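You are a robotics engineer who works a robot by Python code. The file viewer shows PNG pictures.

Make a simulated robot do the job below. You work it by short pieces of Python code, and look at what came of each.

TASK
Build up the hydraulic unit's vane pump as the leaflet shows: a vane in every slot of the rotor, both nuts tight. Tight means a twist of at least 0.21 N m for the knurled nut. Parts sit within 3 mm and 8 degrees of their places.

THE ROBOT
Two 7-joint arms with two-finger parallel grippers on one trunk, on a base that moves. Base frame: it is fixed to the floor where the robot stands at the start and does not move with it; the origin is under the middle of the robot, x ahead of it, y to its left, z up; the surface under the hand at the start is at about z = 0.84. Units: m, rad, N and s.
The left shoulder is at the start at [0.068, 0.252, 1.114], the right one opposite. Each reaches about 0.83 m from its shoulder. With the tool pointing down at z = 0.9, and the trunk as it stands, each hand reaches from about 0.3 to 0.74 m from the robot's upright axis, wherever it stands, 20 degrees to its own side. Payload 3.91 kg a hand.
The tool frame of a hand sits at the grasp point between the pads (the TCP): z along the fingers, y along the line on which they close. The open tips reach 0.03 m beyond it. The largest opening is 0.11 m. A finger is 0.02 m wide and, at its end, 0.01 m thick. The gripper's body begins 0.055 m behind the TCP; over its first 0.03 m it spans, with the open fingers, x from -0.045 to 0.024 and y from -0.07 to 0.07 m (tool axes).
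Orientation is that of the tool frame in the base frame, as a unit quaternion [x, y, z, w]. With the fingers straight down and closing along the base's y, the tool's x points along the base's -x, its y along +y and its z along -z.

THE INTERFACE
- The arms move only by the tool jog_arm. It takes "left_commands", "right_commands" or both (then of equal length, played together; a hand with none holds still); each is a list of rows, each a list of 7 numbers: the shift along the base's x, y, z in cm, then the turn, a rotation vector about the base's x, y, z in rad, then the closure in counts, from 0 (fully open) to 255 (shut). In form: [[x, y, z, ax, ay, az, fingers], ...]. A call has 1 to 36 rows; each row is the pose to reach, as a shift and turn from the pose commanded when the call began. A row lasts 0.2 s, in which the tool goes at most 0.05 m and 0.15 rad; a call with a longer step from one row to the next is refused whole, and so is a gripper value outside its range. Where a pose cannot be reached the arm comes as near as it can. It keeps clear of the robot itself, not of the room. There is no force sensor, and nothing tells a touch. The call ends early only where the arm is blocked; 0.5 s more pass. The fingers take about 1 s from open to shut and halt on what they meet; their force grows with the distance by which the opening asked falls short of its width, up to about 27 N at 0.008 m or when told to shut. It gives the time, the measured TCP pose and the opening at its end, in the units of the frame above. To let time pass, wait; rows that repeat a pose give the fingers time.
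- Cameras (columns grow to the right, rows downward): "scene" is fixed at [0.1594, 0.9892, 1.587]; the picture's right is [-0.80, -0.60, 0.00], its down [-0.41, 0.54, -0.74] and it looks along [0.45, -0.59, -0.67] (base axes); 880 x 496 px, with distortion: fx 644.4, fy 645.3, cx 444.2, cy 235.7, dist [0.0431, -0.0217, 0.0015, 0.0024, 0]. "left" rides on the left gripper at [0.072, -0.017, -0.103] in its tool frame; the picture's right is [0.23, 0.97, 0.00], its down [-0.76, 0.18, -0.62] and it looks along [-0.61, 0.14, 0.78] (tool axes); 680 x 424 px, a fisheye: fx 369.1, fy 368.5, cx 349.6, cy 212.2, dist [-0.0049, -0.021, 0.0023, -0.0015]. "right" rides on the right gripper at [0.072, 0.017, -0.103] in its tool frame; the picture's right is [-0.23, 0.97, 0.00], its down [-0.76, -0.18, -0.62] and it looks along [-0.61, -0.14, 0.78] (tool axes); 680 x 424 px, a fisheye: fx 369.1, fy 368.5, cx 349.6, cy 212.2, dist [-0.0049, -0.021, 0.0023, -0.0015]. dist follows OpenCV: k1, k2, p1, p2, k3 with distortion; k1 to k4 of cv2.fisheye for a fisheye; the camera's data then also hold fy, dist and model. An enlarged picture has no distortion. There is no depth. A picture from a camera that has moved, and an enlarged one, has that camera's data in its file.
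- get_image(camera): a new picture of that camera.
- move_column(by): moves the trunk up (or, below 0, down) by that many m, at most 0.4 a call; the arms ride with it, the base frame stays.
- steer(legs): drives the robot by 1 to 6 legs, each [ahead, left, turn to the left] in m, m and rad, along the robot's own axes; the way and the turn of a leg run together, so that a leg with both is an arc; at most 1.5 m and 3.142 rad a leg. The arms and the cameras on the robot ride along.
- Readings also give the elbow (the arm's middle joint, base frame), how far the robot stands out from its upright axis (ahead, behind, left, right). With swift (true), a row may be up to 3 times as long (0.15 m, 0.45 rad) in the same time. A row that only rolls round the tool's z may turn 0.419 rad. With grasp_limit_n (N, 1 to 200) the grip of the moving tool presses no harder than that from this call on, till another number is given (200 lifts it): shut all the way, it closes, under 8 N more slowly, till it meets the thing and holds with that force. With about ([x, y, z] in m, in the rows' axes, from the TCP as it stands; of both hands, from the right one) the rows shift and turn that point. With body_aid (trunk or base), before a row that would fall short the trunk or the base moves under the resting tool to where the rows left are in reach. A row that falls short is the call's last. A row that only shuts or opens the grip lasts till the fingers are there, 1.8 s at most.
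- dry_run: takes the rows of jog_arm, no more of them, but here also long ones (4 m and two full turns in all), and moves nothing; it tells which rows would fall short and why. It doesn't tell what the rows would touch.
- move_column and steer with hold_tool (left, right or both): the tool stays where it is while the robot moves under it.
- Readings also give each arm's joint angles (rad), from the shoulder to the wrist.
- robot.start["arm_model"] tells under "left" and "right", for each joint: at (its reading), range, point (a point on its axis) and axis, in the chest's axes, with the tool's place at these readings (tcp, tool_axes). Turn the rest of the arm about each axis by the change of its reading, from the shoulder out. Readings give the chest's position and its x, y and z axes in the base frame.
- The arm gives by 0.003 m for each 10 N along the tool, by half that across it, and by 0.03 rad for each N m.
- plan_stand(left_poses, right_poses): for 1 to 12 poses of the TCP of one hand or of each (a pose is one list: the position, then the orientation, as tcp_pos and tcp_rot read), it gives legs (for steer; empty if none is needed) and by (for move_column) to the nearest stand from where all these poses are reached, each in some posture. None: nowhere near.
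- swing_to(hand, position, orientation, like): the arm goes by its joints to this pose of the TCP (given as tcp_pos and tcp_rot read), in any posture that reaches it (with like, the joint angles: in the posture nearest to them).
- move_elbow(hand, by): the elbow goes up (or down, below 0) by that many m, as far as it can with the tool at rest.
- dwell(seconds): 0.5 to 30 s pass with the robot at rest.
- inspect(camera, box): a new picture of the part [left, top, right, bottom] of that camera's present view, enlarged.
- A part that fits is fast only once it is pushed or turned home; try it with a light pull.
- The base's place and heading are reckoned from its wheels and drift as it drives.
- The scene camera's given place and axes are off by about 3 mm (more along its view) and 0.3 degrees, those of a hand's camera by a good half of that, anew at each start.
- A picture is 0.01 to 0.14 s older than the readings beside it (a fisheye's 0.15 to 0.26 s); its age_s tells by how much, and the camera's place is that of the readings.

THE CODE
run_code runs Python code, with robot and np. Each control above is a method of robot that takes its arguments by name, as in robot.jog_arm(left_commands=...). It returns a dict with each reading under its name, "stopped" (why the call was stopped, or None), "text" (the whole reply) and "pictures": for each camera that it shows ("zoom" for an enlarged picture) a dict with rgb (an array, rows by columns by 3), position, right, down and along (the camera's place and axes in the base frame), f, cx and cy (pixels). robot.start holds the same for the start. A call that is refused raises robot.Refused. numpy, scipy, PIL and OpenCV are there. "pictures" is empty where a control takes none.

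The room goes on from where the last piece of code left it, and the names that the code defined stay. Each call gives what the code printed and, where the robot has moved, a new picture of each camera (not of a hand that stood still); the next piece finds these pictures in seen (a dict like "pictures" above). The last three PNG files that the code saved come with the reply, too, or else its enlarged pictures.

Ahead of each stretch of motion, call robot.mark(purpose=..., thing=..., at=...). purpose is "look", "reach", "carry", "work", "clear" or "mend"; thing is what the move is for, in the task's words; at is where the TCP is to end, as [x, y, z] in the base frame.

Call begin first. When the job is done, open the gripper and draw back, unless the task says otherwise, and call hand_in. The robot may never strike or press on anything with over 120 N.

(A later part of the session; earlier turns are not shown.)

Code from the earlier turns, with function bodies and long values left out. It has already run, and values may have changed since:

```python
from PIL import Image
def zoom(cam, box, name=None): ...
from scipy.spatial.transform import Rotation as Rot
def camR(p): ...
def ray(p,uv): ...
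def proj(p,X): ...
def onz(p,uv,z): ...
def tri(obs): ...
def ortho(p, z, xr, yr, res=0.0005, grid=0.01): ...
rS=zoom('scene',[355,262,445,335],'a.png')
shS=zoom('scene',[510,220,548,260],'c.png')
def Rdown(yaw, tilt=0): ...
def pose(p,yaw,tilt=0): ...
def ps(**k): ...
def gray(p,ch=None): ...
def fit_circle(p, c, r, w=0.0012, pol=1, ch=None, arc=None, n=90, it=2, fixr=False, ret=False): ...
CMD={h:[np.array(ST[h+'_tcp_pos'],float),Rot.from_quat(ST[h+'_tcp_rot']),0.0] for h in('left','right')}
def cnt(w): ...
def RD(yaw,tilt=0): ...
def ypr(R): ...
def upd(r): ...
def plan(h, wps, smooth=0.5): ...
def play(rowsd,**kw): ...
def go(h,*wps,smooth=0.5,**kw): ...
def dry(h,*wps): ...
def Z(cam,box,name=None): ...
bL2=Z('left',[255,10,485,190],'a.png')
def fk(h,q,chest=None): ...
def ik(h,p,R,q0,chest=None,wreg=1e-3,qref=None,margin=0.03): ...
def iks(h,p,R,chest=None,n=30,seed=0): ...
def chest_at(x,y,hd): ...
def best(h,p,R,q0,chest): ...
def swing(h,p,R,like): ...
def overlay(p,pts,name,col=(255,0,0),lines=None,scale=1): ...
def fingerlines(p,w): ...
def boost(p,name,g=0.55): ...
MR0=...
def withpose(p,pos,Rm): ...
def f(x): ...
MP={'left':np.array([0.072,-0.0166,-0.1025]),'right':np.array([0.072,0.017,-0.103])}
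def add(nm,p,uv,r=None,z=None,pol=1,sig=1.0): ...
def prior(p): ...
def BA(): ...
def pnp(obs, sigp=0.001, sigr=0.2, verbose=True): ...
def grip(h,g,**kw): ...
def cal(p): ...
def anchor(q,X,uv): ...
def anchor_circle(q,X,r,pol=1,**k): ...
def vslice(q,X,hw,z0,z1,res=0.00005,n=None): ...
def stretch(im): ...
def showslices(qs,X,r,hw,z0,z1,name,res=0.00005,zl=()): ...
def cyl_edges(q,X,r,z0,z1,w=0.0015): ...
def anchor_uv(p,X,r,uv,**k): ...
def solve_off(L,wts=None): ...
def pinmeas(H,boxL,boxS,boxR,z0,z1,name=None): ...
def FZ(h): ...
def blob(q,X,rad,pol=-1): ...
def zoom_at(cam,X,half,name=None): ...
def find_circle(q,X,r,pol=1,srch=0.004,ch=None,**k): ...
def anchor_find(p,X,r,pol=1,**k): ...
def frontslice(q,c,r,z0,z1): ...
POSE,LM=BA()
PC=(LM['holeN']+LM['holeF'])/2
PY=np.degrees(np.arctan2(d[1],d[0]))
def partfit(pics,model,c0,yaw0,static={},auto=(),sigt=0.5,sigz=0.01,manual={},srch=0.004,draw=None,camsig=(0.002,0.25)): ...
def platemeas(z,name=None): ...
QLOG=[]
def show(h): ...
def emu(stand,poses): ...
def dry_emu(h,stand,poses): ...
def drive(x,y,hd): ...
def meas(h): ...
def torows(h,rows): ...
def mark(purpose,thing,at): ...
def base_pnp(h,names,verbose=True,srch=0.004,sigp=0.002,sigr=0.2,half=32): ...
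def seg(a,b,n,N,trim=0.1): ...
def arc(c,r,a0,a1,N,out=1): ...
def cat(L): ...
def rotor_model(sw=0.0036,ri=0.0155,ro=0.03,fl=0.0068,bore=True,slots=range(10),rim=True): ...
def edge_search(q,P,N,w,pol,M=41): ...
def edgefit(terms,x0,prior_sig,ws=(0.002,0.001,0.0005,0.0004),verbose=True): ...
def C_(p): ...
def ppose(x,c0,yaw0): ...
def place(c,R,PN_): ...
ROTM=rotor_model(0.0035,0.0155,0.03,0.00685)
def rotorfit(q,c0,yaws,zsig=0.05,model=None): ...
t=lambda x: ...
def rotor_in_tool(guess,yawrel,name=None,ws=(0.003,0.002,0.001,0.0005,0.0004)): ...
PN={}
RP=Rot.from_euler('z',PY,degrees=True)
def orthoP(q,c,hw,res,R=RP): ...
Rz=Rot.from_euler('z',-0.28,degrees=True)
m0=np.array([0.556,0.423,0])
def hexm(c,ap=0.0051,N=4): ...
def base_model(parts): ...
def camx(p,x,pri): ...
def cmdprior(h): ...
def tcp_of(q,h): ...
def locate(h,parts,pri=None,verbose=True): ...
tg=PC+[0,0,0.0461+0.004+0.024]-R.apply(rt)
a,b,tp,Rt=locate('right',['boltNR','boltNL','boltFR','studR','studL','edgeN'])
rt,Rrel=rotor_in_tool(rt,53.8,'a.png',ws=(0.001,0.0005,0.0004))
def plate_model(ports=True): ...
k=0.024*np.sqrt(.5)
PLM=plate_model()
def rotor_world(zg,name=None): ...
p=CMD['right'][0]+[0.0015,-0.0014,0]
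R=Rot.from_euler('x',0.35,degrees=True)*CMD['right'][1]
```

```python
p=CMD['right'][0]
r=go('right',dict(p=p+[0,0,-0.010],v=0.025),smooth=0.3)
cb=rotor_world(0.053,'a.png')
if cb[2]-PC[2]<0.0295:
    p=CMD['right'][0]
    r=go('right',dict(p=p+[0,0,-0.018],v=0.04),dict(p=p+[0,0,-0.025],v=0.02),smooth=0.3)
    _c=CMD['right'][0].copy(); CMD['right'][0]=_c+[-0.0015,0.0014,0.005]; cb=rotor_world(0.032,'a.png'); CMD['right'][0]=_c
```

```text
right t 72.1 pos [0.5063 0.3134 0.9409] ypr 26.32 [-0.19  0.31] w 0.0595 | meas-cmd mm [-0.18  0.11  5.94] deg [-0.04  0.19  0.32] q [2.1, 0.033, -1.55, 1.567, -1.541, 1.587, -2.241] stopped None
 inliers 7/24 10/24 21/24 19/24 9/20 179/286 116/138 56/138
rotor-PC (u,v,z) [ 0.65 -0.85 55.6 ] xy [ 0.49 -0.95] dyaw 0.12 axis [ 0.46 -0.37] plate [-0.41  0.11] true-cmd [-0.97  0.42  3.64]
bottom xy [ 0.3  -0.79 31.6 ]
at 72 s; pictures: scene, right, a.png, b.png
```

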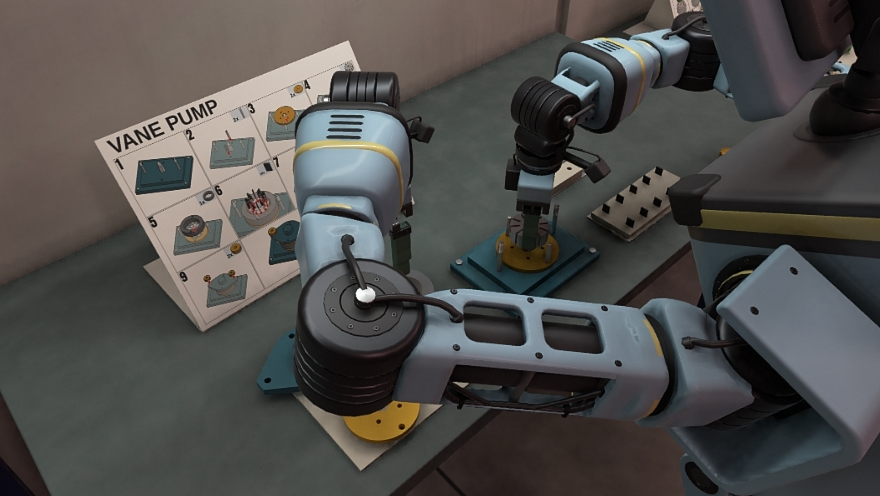

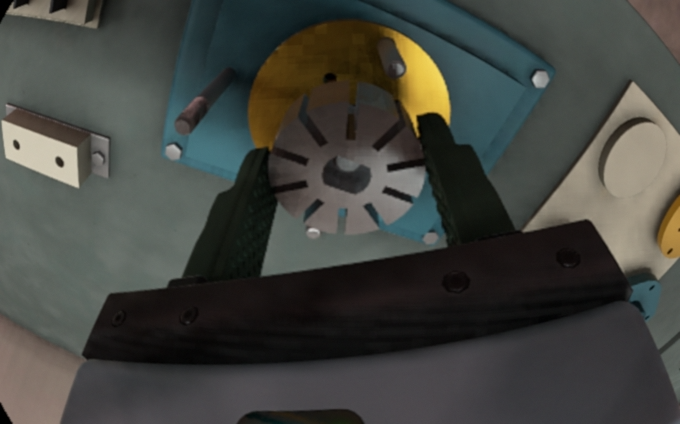

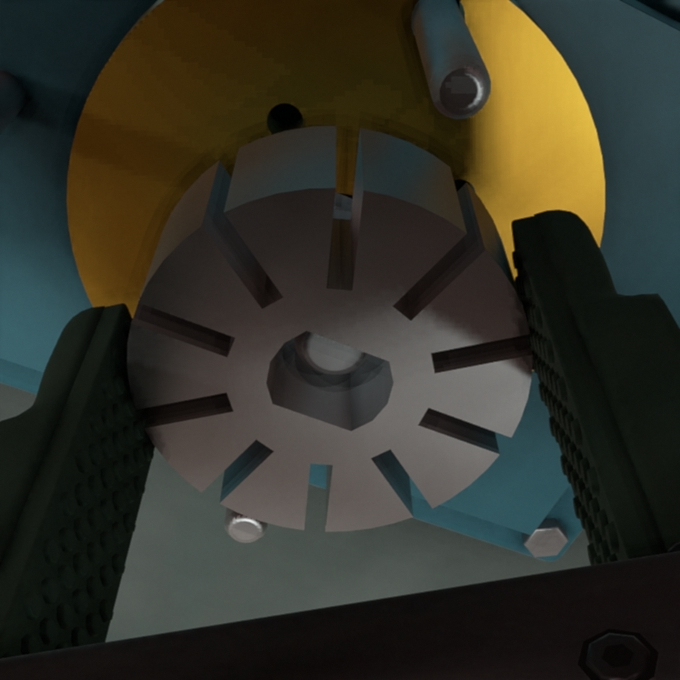

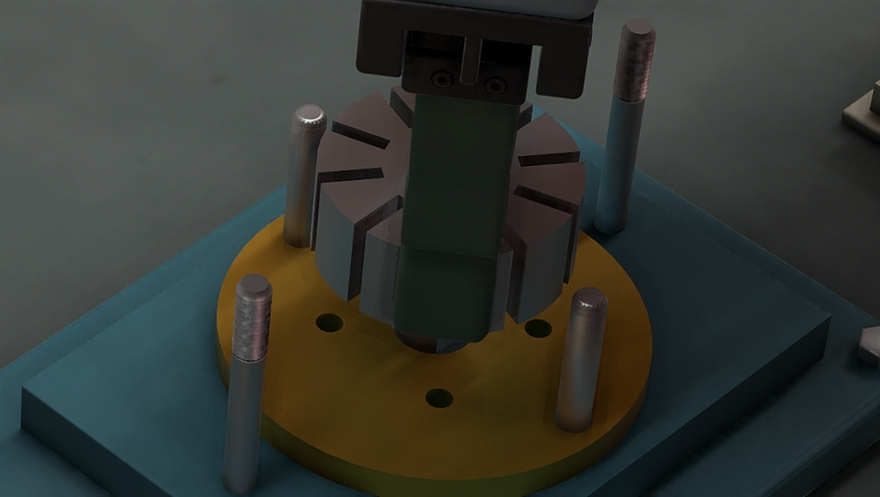

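```python
q1=withpose(bL2,*POSE['L1']); ims=[stretch(orthoP(q1,PC+[0,0,0.032],0.013,0.00006)),stretch(orthoP(cal(shS),PC+[0,0,0.032],0.013,0.00006)),stretch(orthoP(cal(shS),PC+[0,0,0.0],0.013,0.00006))]
for im in ims:
    for u in(-0.0065,0.0065): im[int((0.013-u)/0.00006),::5]=(255,0,0)
    for v in(-0.009,0.009): im[::5,int((0.013-v)/0.00006)]=(255,0,0)
Image.fromarray(np.concatenate(ims,1)).save('a.png')
for l in QLOG[-12:]:
    if l[0]=='right': print(l[1],np.round(l[2]*1e3,1),np.round(l[6]/0.001534,1),l[7],l[8][0])
```

```text
54.1 [ 450.   322.2 1156.1] [1548.2   77.6 -708.  1250.3 -705.3 1256.2 -767.9] [0.209  0.2793 1.1221] [ 0.8644  0.1458 -0.4812]
57.7 [861.  15. 925.] [ 1351.4   440.  -1011.7   646.  -1030.6  1034.6 -1649.9] [0.2107 0.2799 1.121 ] [ 0.863   0.1458 -0.4837]
59.2 [863.3  10.7 873. ] [ 1316.2   425.7 -1021.5   619.9 -1054.8  1000.  -1659.1] [0.2078 0.2806 1.1207] [ 0.8645  0.1452 -0.4811]
60.6 [841.4  -9.3 905. ] [ 1335.7   511.7 -1030.    739.2 -1030.   1002.6 -1670.1] [0.2093 0.2791 1.1227] [ 0.8637  0.1459 -0.4824]
61.9 [839.4  -9.4 877. ] [ 1305.1   511.7 -1033.2   738.6 -1038.5   970.7 -1670.1] [0.2093 0.279  1.1227] [ 0.8637  0.1459 -0.4824]
62.9 [839.4  -9.4 877. ] [ 1305.1   514.3 -1031.9   741.9 -1038.5   969.4 -1668.8] [0.2094 0.279  1.1227] [ 0.8637  0.1458 -0.4824]
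66.5 [590. 400. 990.] [ 1418.5    51.5  -969.4  1037.8  -953.7  1080.8 -1464.1] [0.2096 0.2789 1.1231] [ 0.8638  0.1459 -0.4822]
68.3 [503.9 298.3 990. ] [ 1419.8    52.2  -969.4  1038.5  -953.7  1082.1 -1462.8] [0.1061 0.3119 1.1235] [ 0.8636 -0.1488 -0.4818]
69.6 [505.  314.6 957. ] [ 1389.2    15.6  -996.7  1018.3  -986.3  1053.5 -1457.6] [0.1061 0.3119 1.1235] [ 0.8634 -0.1491 -0.4821]
71.1 [506.5 313.2 945. ] [ 1374.2    21.5 -1005.9  1021.5  -998.7  1039.8 -1460.9] [0.1061 0.3119 1.1235] [ 0.8634 -0.1491 -0.482 ]
72.1 [506.5 313.2 935. ] [ 1369.     21.5 -1010.4  1021.5 -1004.6  1034.6 -1460.9] [0.1057 0.3113 1.1229] [ 0.8637 -0.1491 -0.4815]
at 72 s; pictures: a.png
```

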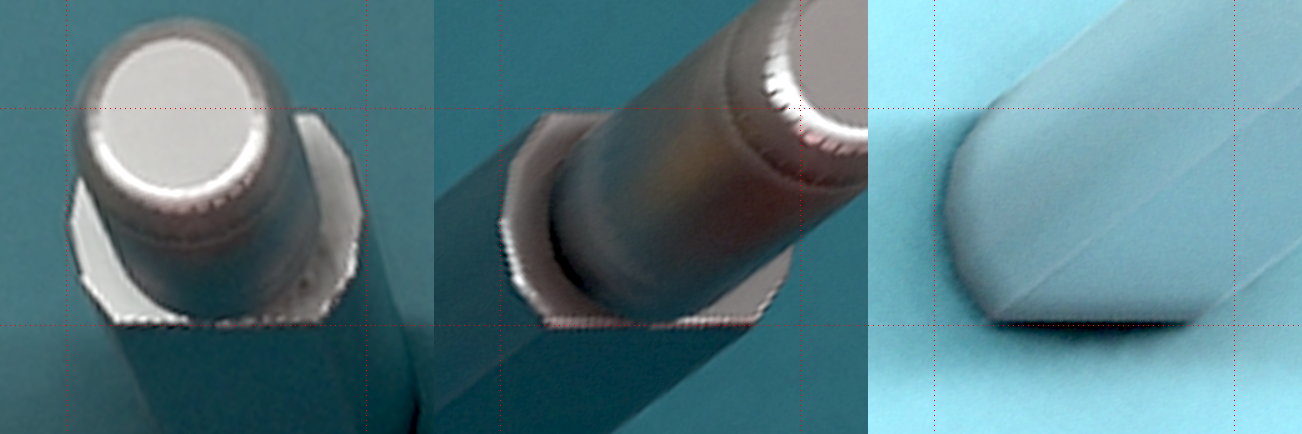

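```python
p=CMD['right'][0]
r=go('right',dict(p=p+[0,0.0002,0.0025],t=0.2),dict(p=p+[-0.0003,0.0011,0.0022],t=0.4),dict(p=p+[-0.0003,0.0010,-0.001],t=0.3),smooth=0.2)
cb=rotor_world(0.052,'a.png')
if cb[2]-PC[2]<0.0295:
    p=CMD['right'][0]
    r=go('right',dict(p=p+[0,-0.0003,-0.017],v=0.04),dict(p=p+[0,-0.0003,-0.024],v=0.02),smooth=0.3)
    _c=CMD['right'][0].copy(); CMD['right'][0]=_c+[-0.0015,0.0008,0.005]; cb=rotor_world(0.032,'a.png'); CMD['right'][0]=_c
```

```text
right t 73.5 pos [0.5057 0.3135 0.9344] ypr 26.32 [-0.16  0.2 ] w 0.0595 | meas-cmd mm [-0.48 -0.79  0.44] deg [-0.15  0.16  0.32] q [2.093, 0.031, -1.557, 1.569, -1.548, 1.581, -2.236] stopped None
 inliers 6/24 16/24 19/24 19/24 19/20 198/286 99/138 60/138
rotor-PC (u,v,z) [-0.32  0.19 50.74] xy [-0.28  0.25] dyaw 0.07 axis [ 0.24 -0.1 ] plate [-0.38  0.22] true-cmd [-1.49  0.68 -0.22]
bottom xy [-0.37  0.29 26.74]
right t 74.9 pos [0.5061 0.3118 0.9154] ypr 26.07 [0.11 0.03] w 0.0595 | meas-cmd mm [-0.09 -2.19  5.44] deg [-0.32 -0.11  0.07] q [2.065, 0.031, -1.583, 1.573, -1.581, 1.557, -2.234] stopped None
 inliers 7/24 11/24 5/24 16/24 8/20 189/286 82/138 64/138
rotor-PC (u,v,z) [-0.25 -0.59 31.65] xy [-0.35 -0.54] dyaw 0.13 axis [ 0.08 -0.18] plate [-0.37  0.07] true-cmd [-0.1  -0.62 -0.31]
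bottom xy [-0.38 -0.46  7.65]
at 75 s; pictures: scene, right, a.png, b.png
```

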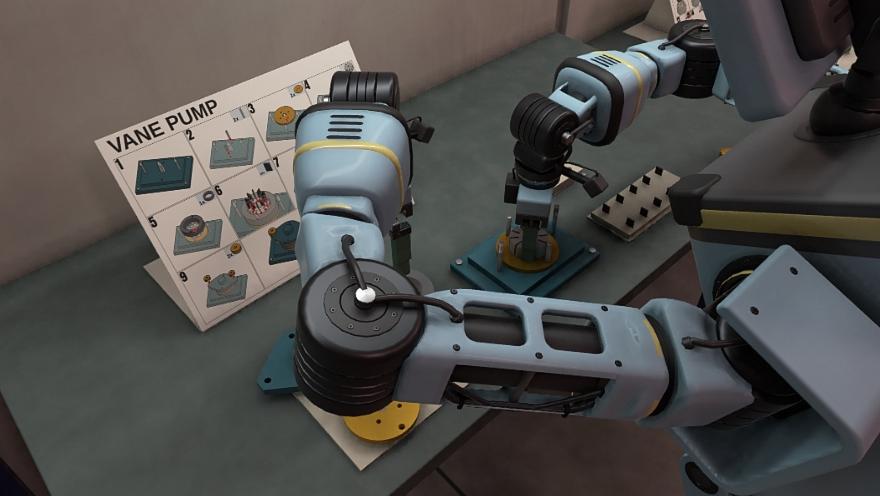

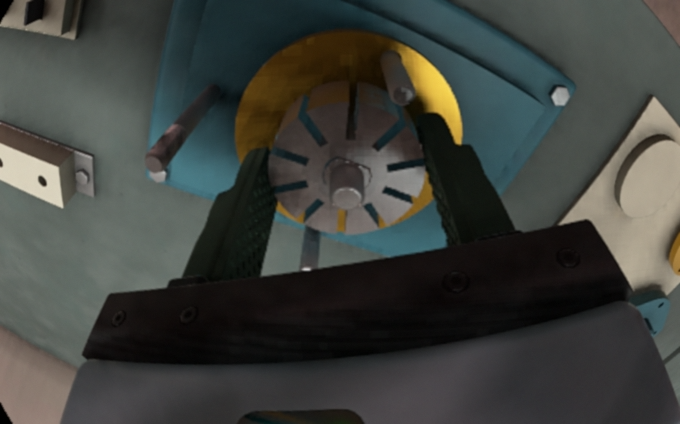

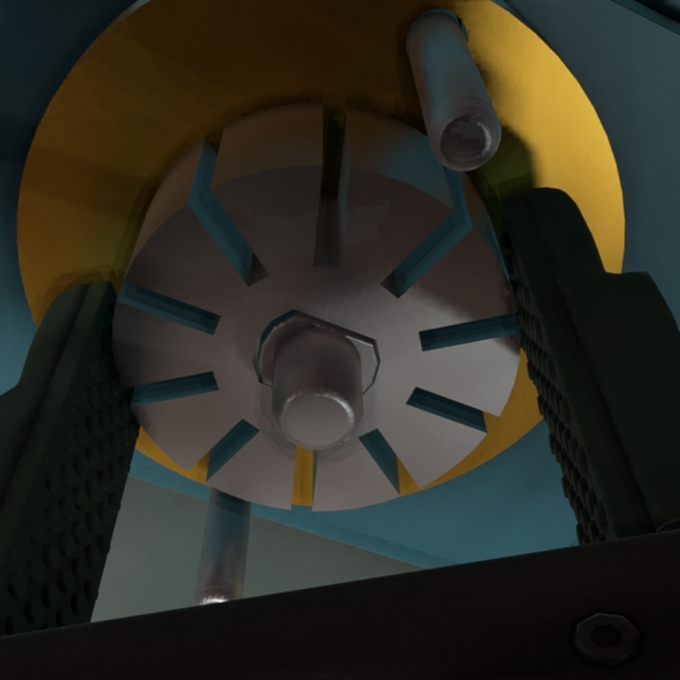

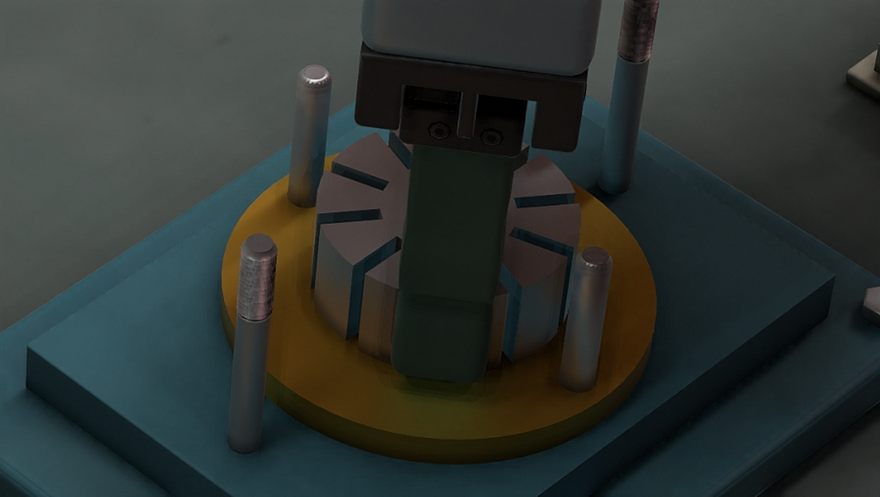

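```python
mark('work','rotor',PC+[0,0,0.0455])
p=CMD['right'][0]
r=go('right',dict(p=p+[0,0.0003,0.0068],t=0.25),smooth=0.2)
_c=CMD['right'][0].copy(); CMD['right'][0]=_c+[-0.0015,0.0006,-0.001]; cb=rotor_world(0.033,'a.png'); CMD['right'][0]=_c
```

```text
right t 75.9 pos [0.5066 0.3138 0.9183] ypr 26.32 [-0.19  0.31] w 0.0595 | meas-cmd mm [ 0.42 -0.39  1.54] deg [-0.04  0.19  0.32] q [2.066, 0.031, -1.578, 1.567, -1.574, 1.559, -2.238] stopped None
 inliers 9/24 14/24 8/24 6/24 15/20 184/286 74/138 64/138
rotor-PC (u,v,z) [ 0.5  -0.46 32.44] xy [ 0.41 -0.54] dyaw 0.21 axis [ 0.69 -0.41] plate [-0.29 -0.07] true-cmd [ 0.8  -0.78 -0.31]
bottom xy [ 0.12 -0.37  8.45]
at 76 s; pictures: scene, a.png, b.png
```

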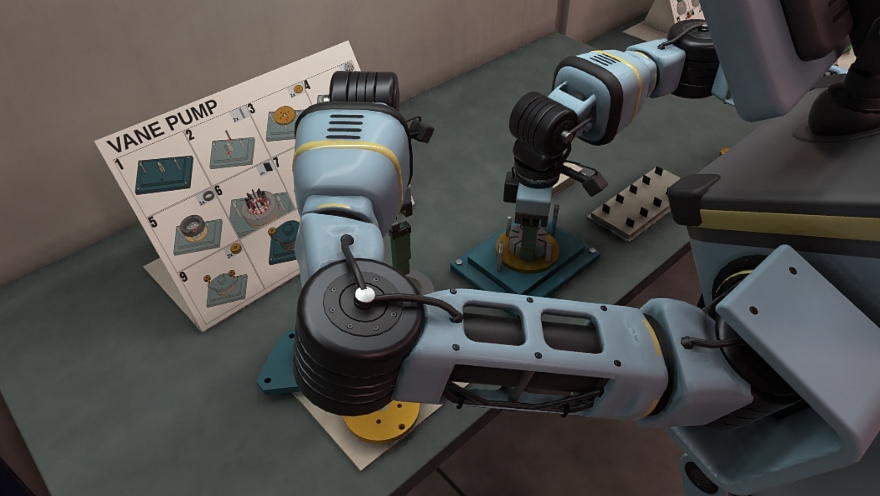

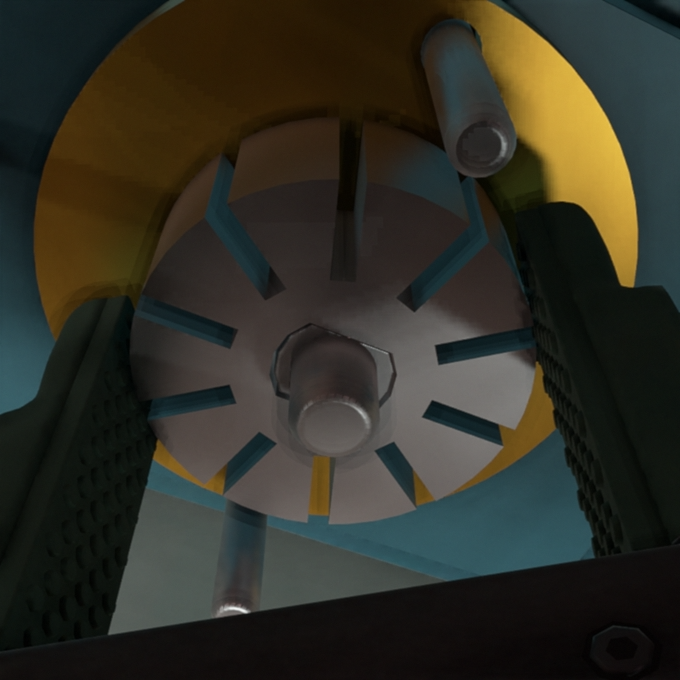

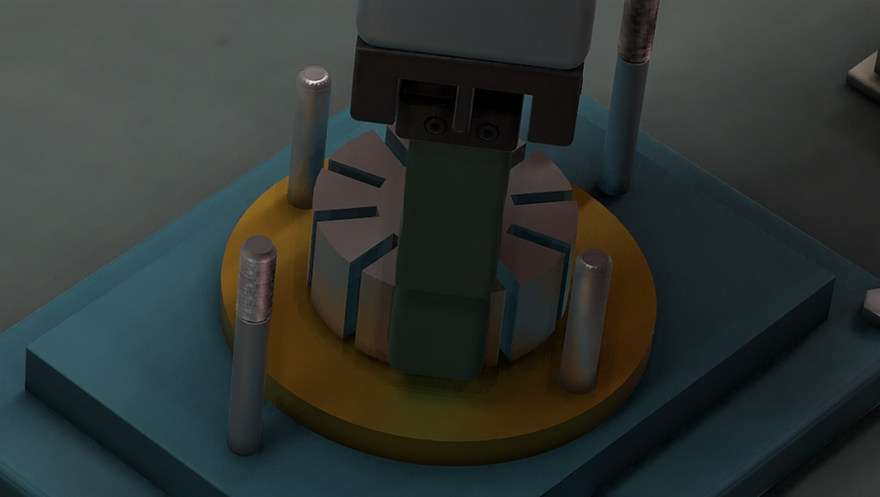

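```python
RG=(LM['rN']+LM['rF'])/2; d=LM['rF']-LM['rN']; RGY=np.degrees(np.arctan2(d[1],d[0])); print(RG,RGY)
mark('clear','rotor',[0.40,0.08,1.03])
p=CMD['right'][0]
WR=[dict(p=p+[0,0,-0.0035],t=0.2),dict(g=cnt(0.076),t=0.2),dict(t=0.3),dict(p=[p[0],p[1],0.985],v=0.15),dict(p=[0.40,0.08,1.03],R=RD(12),g=cnt(0.016),v=0.22)]
dry('right',*WR)
r=go('right',*WR)
mark('reach','cam ring',RG+[0,0,0.012])
r=go('left',dict(p=RG+[0,0,0.05],R=RD(RGY+90),v=0.18),smooth=0.4)
a,b,tp,Rt=base_pnp('left',['rN','rF','cR','p2F'])
print('ring top in tool',Rt.inv().apply(RG-tp))
```

```text
[0.6047 0.5106 0.8775] -17.18626556073131
every row is in reach
right t 79.8 pos [0.3985 0.0797 1.0309] ypr 12.24 [0.1  0.13] w 0.0162 | meas-cmd mm [-1.46 -0.33  0.9 ] deg [ 0.13 -0.1   0.24] q [2.201, 0.803, -1.346, 2.232, -1.3, 1.759, -2.063] stopped None
left t 81.3 pos [0.6052 0.5091 0.9267] ypr 72.89 [0. 0.] w 0.1099 | meas-cmd mm [ 0.58 -1.52 -0.84] deg [0.   0.   0.07] q [2.25, 0.93, -1.801, 1.827, 1.655, -1.461, 2.328] stopped None
 rN:0.01/4.35 rF:0.01/4.37 cR:0.02/4.56 p2F:0.27/4.39
pnp res [-0.1  0.2  0.2 -0.3 -0.1  0.2] tcp [0.6035 0.5104 0.9269] (np.float64(72.47), array([-0.13,  0.17])) true-cmd [-1.12 -0.21 -0.64]
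ring top in tool [-0.0004 -0.0012  0.0494]
at 81 s; pictures: scene, right, left, 345_zoom.png, 346_zoom.png, 347_zoom.png
```

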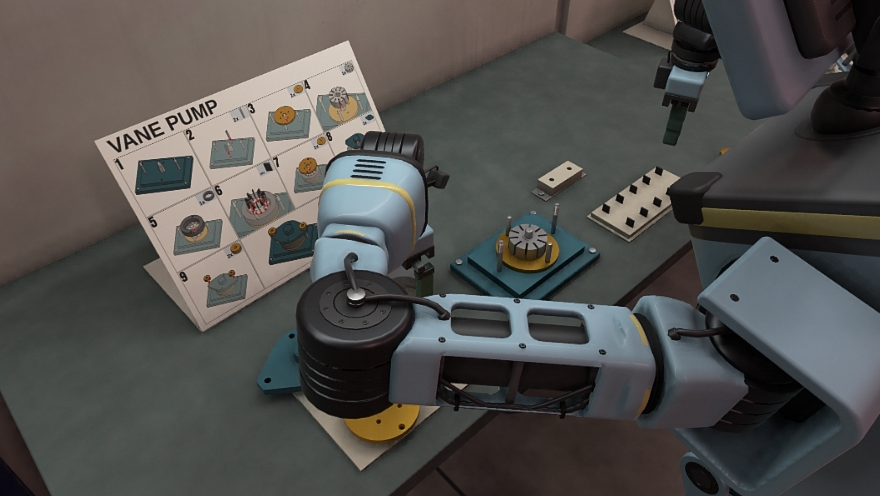

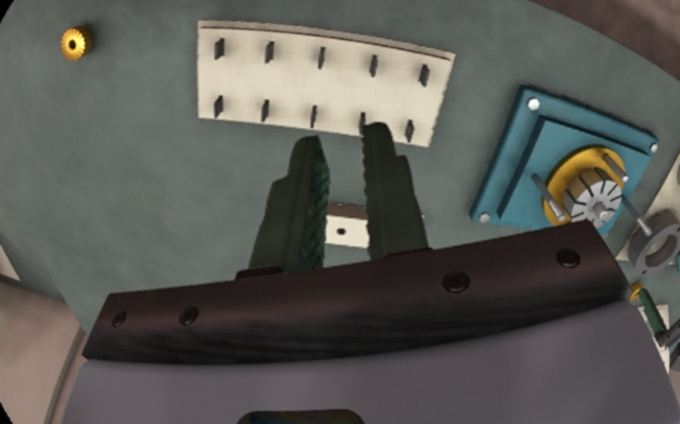

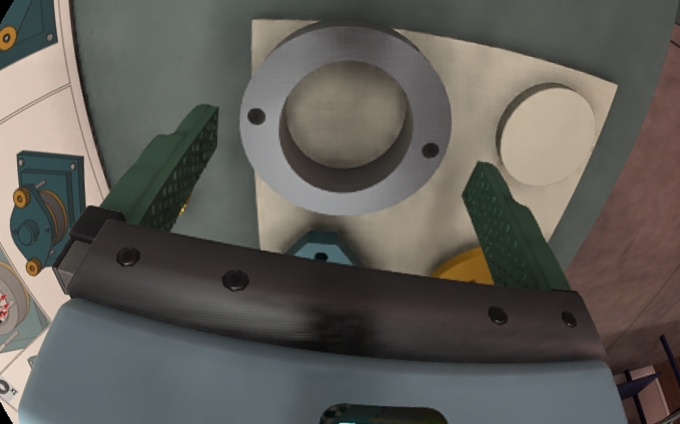

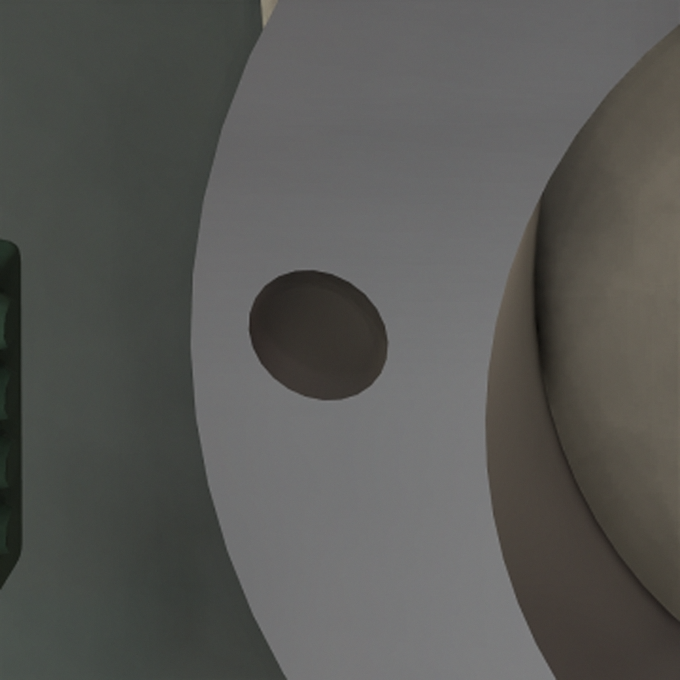

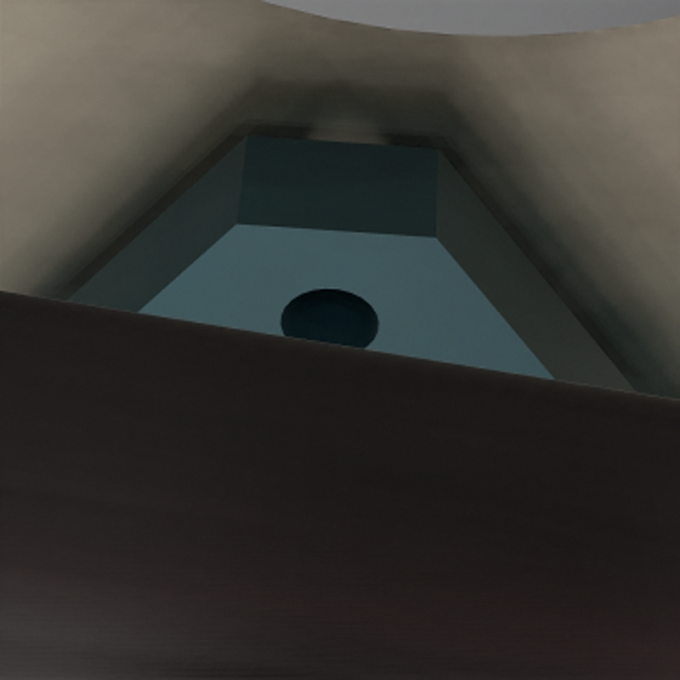

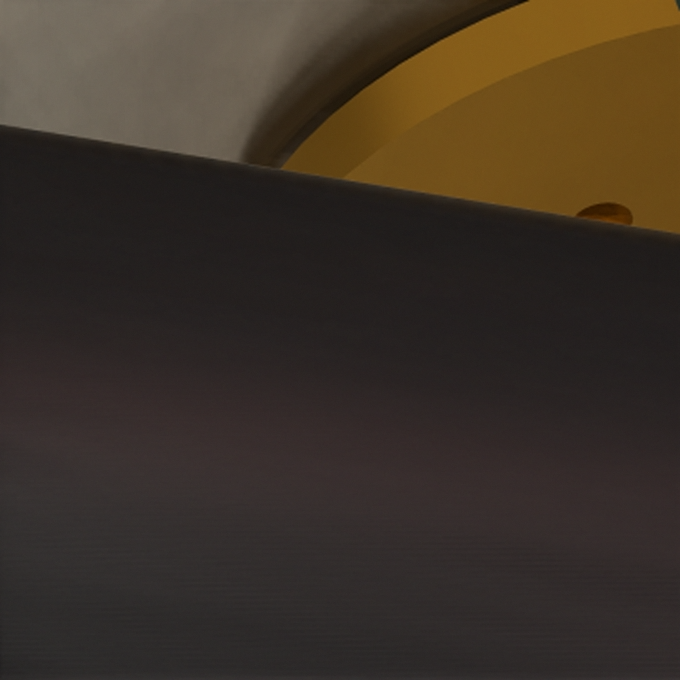

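```python
p=CMD['left'][0]+Rt.apply([-0.0004,-0.0012,0])
r=go('left',dict(p=p+[0,0,-0.012],R=RD(RGY+90.3),t=0.2),dict(p=p+[0,0,-0.0355],v=0.08),smooth=0.4)
a,b,tp,Rt=base_pnp('left',['rN','rF'])
print('ring top in tool',Rt.inv().apply(RG-tp))
z=zoom_at('scene',PC+[0,0,0.03],36,'a.png')
```

```text
left t 82.6 pos [0.6067 0.5089 0.8934] ypr 73.3 [-0.09 -0.07] w 0.1099 | meas-cmd mm [ 0.82 -1.74  1.36] deg [-0.07  0.09  0.19] q [2.197, 0.92, -1.845, 1.813, 1.607, -1.389, 2.335] stopped None
 rN:0.01/4.35 rF:0.01/4.37
pnp res [-0.   0.1  0.  -0.1] tcp [0.6045 0.5106 0.8935] (np.float64(73.25), array([-0.18, -0.02])) true-cmd [-1.41  0.03  1.44]
ring top in tool [-0.     -0.0002  0.0159]
at 83 s; pictures: scene, left, a.png
```

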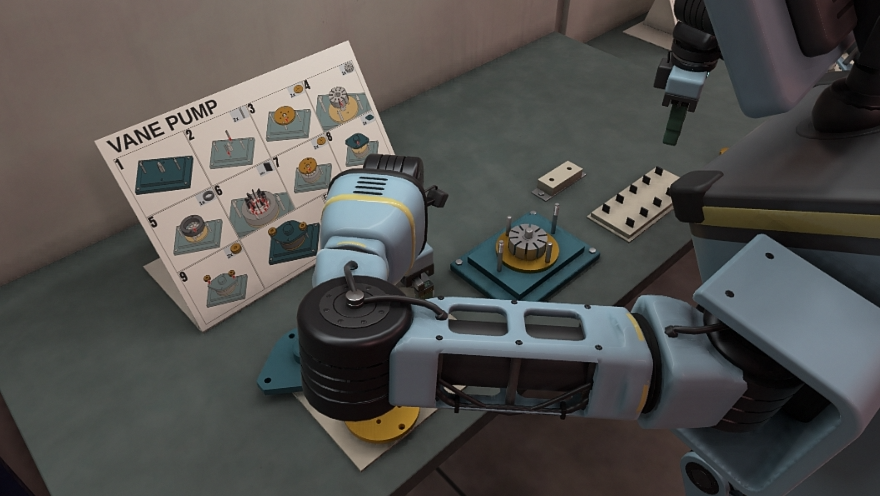

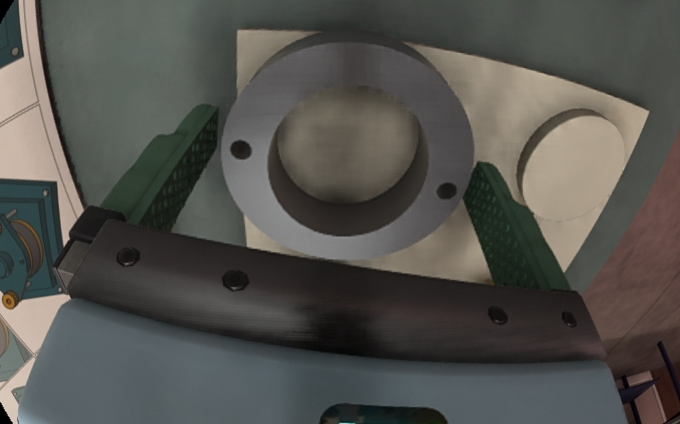

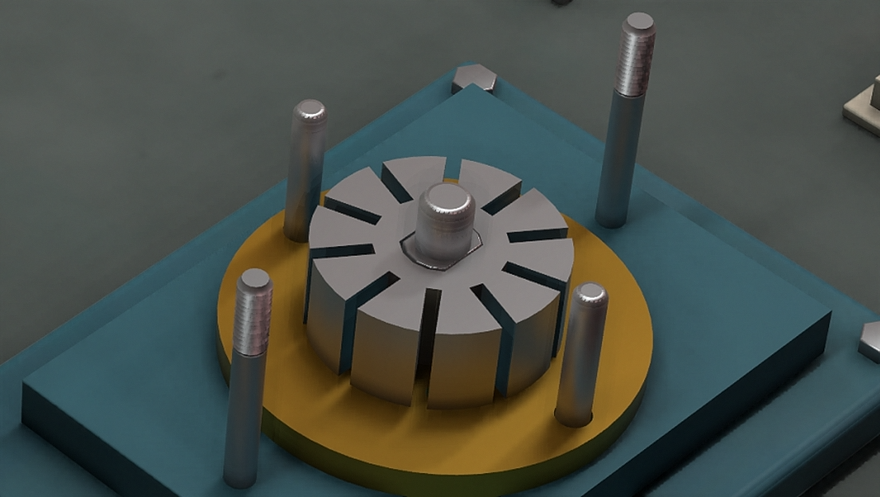

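```python
qs_=cal(C_(z)); print('rotor',rotorfit(qs_,PC+[0,0,0.032],[PY+90]),PC)
for s in(1,-1):
    X=PC+RP.apply([s*0.042,0,0.045]); zz=zoom_at('scene',X-[0,0,0.01],14); q=cal(zz)
    print(s,np.round((find_circle(q,X,0.0029,-1,srch=0.002)[0]-X)*1e3,2),cyl_edges(q,X,0.004,0.903,0.909), cyl_edges(q,X,0.004,0.884,0.89)[1])
r=grip('left',255.)
mark('carry','cam ring',PC+[0,0,0.048])
p=CMD['left'][0]; tg=PC+[0.0012,0,0.045+0.005+0.024+0.016]
W=[dict(p=[p[0],p[1],0.985],v=0.14),dict(p=[tg[0],tg[1],0.985],R=RD(PY+90.3),v=0.18),dict(p=tg,v=0.06)]
dry('left',*W,dict(p=tg-[0,0,0.05]))
r=go('left',*W)
hs=zoom_at('scene',PC+[0,0,0.05],45,'a.png'); hr=zoom_at('right',PC+[0,0,0.03],75,'b.png'); hl=Z('left',[190,0,520,270],'c.png')
```

```text
inliers 277/286
rotor (array([0.5056, 0.315 , 0.9015]), np.float64(79.9320886355455)) [0.5055 0.3148 0.8695]
1 [ 0.55 -0.84  0.  ] (array([-0.8687, -0.4954,  0.    ]), np.float64(7.499999999996312e-05), np.float64(0.007849999999999953)) 2.499999999996342e-05
-1 [ 0.02 -0.86  0.  ] (array([-0.9088, -0.4173,  0.    ]), np.float64(0.00024999999999996206), np.float64(0.007999999999999952)) 0.0002249999999999622
left t 83.6 pos [0.6067 0.5089 0.8934] ypr 73.46 [-0.09 -0.07] w 0.0986 | meas-cmd mm [ 0.82 -1.74  1.36] deg [-0.07  0.09  0.35] q [2.197, 0.92, -1.845, 1.815, 1.607, -1.389, 2.335] stopped None
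every row is in reach
left t 87.0 pos [0.5077 0.3148 0.9607] ypr 79.74 [-0.22  0.26] w 0.0986 | meas-cmd mm [1.03 0.08 1.24] deg [ 0.26  0.22 -0.37] q [2.351, 0.457, -1.765, 1.923, 1.782, -1.428, 2.995] stopped None
at 87 s; pictures: scene, left, a.png, b.png, c.png
```

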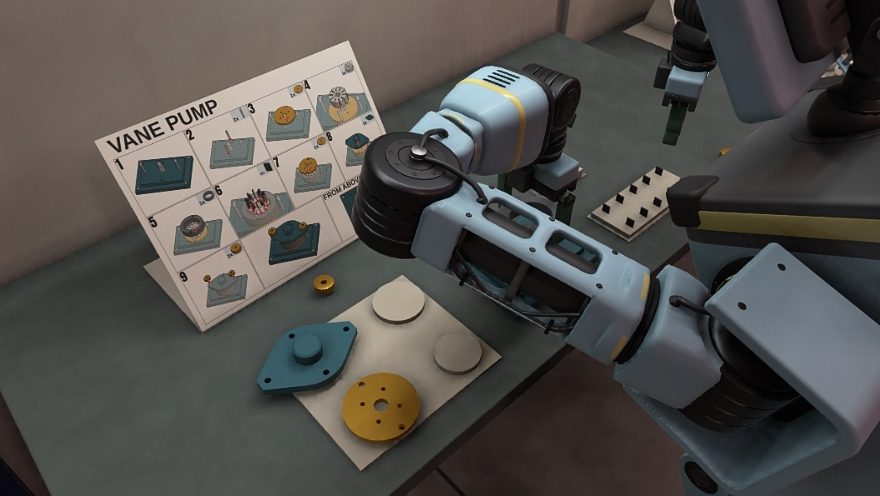

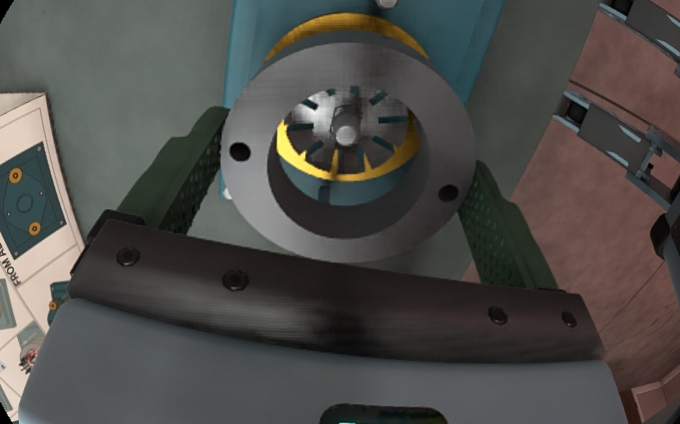

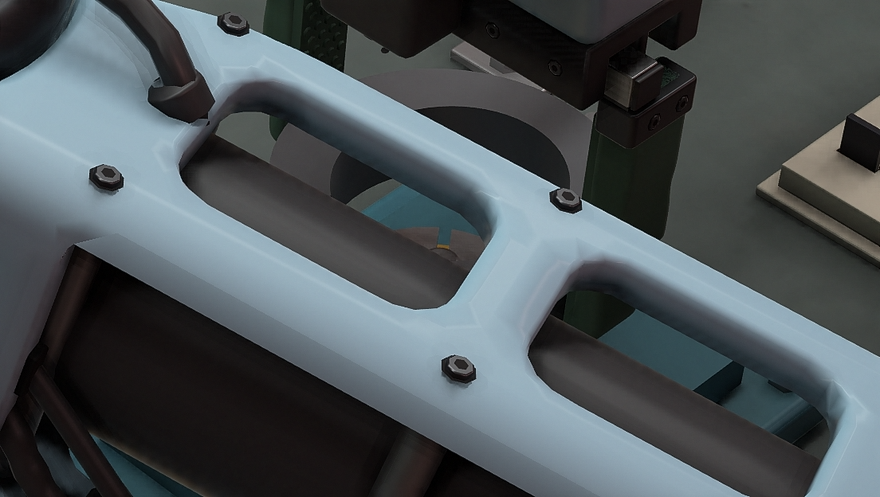

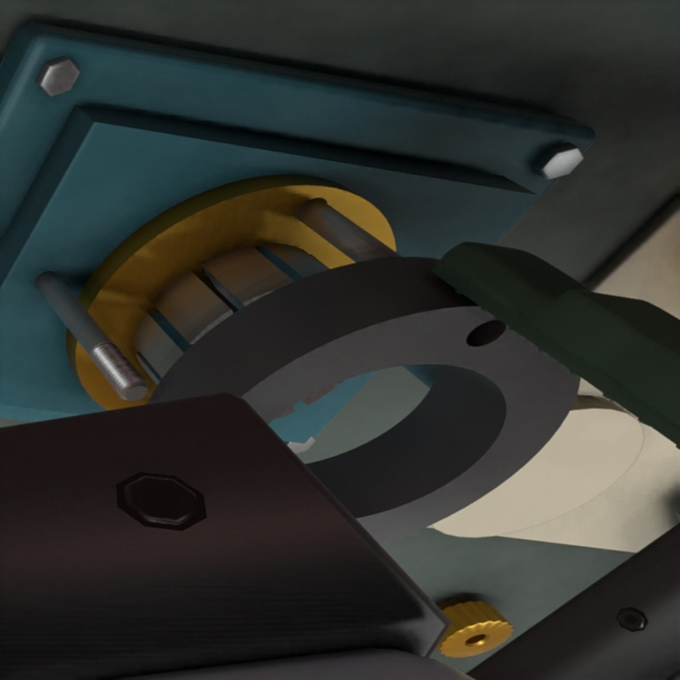

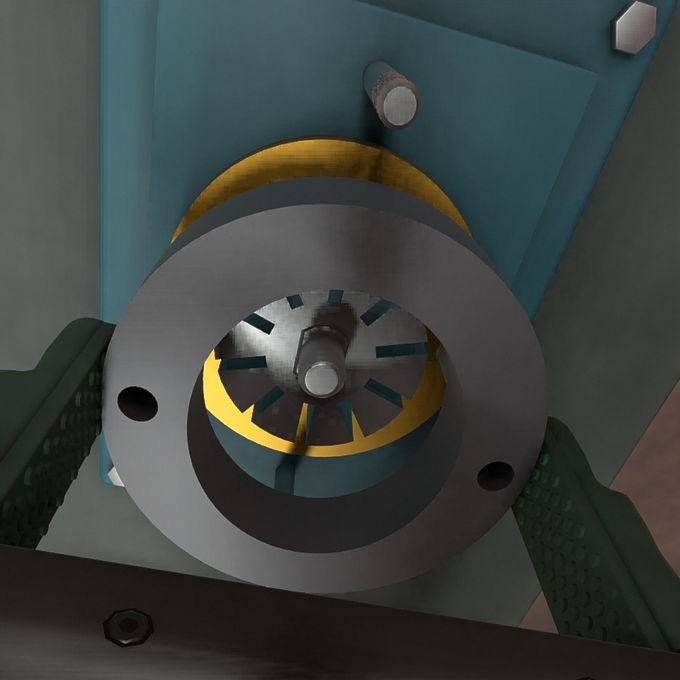

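```python
def ell(a,b,N,z=0):
    t=np.linspace(0,2*np.pi,N,endpoint=False); P=np.stack([a*np.cos(t),b*np.sin(t),0*t+z],1); n=-np.stack([b*np.cos(t),a*np.sin(t),0*t],1); return P,n/np.linalg.norm(n,axis=1,keepdims=True)
def ring_model(a=0.031,b=0.035): return cat([arc([0,0,0],0.05,0,356,90),ell(a,b,60),arc([0.042,0,0],0.00435,0,345,24,-1),arc([-0.042,0,0],0.00435,0,345,24,-1)])
q=cal(C_(rS)); x=edgefit([lambda x:(q,*place(*ppose(x,RG,RGY),ring_model(x[6]*1e-3,x[7]*1e-3)),0)],[0]*6+[31,35],[1,1,0.1,1,1,10,1,1]); print(x)
RINGM=ring_model(x[6]*1e-3,x[7]*1e-3); RA,RB=x[6:]*1e-3
ROTW=place(PC+[0.0001,0.0002,0.032],Rot.from_euler('z',79.93,degrees=True),ROTM)
def readprior(h):
    tp,Rt=meas(h); return tp+Rt.apply(MP[h]),Rt*MR0[h]
def heldfit(model,zg,statL,statR,yaw0=None,extraL=(),useS=False,c0=None,names=('a.png','b.png'),ws=(0.003,0.002,0.001,0.0005),pol=0,halfL=135):
    yaw0=PY if yaw0 is None else yaw0; c0=PC+[0,0,zg] if c0 is None else c0; terms=[]; pri={'left':cmdprior('left'),'right':cmdprior('right')}; sl={'left':slice(6,12),'right':slice(12,18)}; dr=[]
    for h,stat in(('left',statL),('right',statR)):
        if stat is None: continue
        for n in stat:
            P,N,T=base_model([n])
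            try: z=C_(zoom_at(h,P.mean(0),32 if not n.startswith('edge') else 110))
            except robot.Refused: continue
            terms.append(lambda x,z=z,P=P,N=N,T=T,n=n,h=h:(camx(z,x[sl[h]],pri[h]),P,N,T,0 if n.startswith('edge') else -1))
        z=C_(zoom_at(h,c0,halfL if h=='left' else 65))
        terms.append(lambda x,z=z,h=h:(camx(z,x[sl[h]],pri[h]),*place(*ppose(x,c0,yaw0),model),pol)); dr.append([terms[-1]])
        if h=='left':
            for E in extraL: terms.append(lambda x,z=z,E=E:(camx(z,x[6:12],pri['left']),*E,0)); dr[-1].append(terms[-1])
    if useS:
        qs=cal(C_(zoom_at('scene',c0,45))); terms.append(lambda x:(qs,*place(*ppose(x,c0,yaw0),model),pol))
    x=edgefit(terms,[0]*18,[3,3,3,8,8,15]+[2,2,2,5,5,5]*2,ws=ws); c,R=ppose(x,c0,yaw0)
    for ts,nm in zip(dr,names):
        P=np.concatenate([t(x)[1] for t in ts]); q=dict(ts[0](x)[0]); q['rgb']=stretch(q['rgb']); overlay(q,None,nm,lines=[[p_,p_+1e-4] for p_ in P])
    print('part-PC',np.round((c-PC)*1e3,2),'dyaw',round(yaw0+np.degrees(x[5]*1e-3)-PY,2),'axis',np.round(np.degrees(R.apply([0,0,1])[:2]),2),'camL',np.round(x[6:12],1),'camR',np.round(x[12:],1)); return c,R
PLW=place(PC+[-0.0003,0.0002,0.008],RP,PLM)
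SHW=place(PC+[0,0,0.0461],RP,arc([0,0,0],0.0048,0,345,24))
c,R=heldfit(RINGM,0.075,['boltNR','studR','edgeR','edgeN'],['boltNR','boltNL','studR','edgeN','edgeR'],extraL=[ROTW,PLW])
```

```text
inliers 197/198
[ 0.0144 -0.0162 -0.0209  0.6974  0.6513 -0.0913 31.1723 34.9395]
 inliers 6/24 17/24 8/20 13/24 192/198 241/286 74/138 18/24 20/24 11/24 24/24 17/20 151/198
part-PC [-0.91  0.88 74.94] dyaw -0.27 axis [ 0.06 -0.17] camL [-1.9  0.2 -1.6  7.8  3.5 -1.6] camR [-2.7  0.3 -1.1 -2.2 -1.4  1.9]
at 87 s; pictures: a.png, b.png
```

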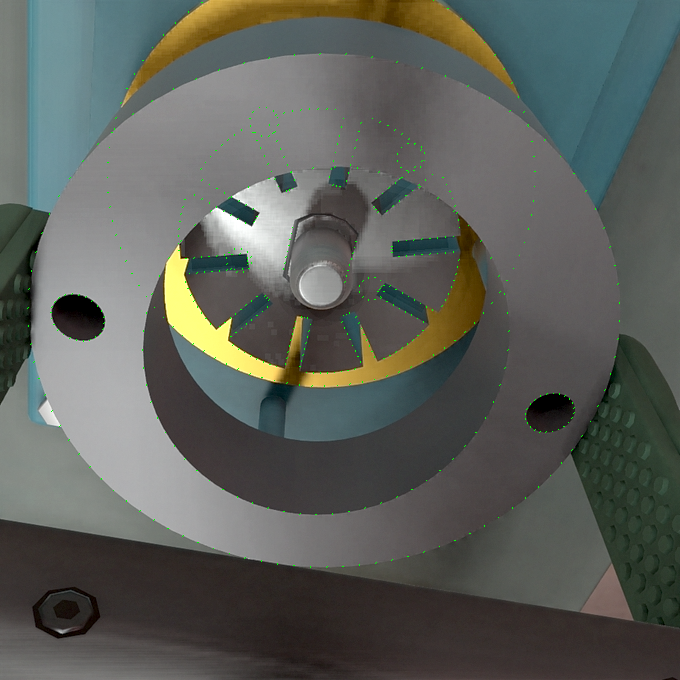

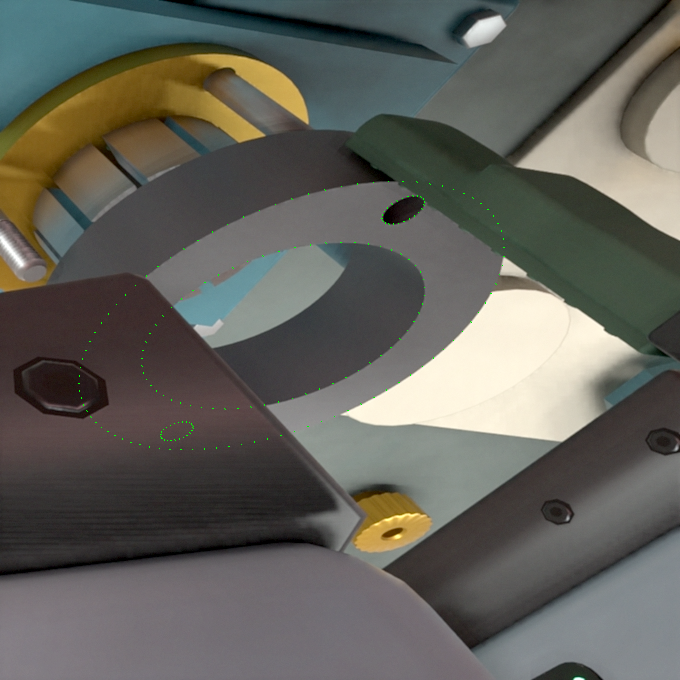

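```python
p=CMD['left'][0]+[0.0009,-0.0009,0]
r=go('left',dict(p=p+[0,0,-0.003],t=0.25),dict(p=p+[0,0,-0.013],v=0.02),smooth=0.3)
c,R=heldfit(RINGM,0.062,['boltNR','studR','edgeR','edgeN'],['boltNR','boltNL','studR','edgeN','edgeR'],extraL=[ROTW,PLW])
```

```text
left t 88.6 pos [0.5084 0.3139 0.947 ] ypr 79.74 [-0.22  0.26] w 0.0986 | meas-cmd mm [0.83 0.07 0.54] deg [ 0.26  0.22 -0.37] q [2.327, 0.452, -1.778, 1.923, 1.752, -1.41, 3.0] stopped None
 inliers 9/24 14/24 8/20 13/24 188/198 256/286 68/138 20/24 20/24 16/24 24/24 18/20 147/198
part-PC [ 0.06 -0.52 62.8 ] dyaw -0.29 axis [-0.07 -0.27] camL [-2.1 -0.4 -0.7  8.   1.2 -2.1] camR [-2.4  0.3 -0.  -2.1 -1.8  2.2]
at 89 s; pictures: scene, left, a.png, b.png
```

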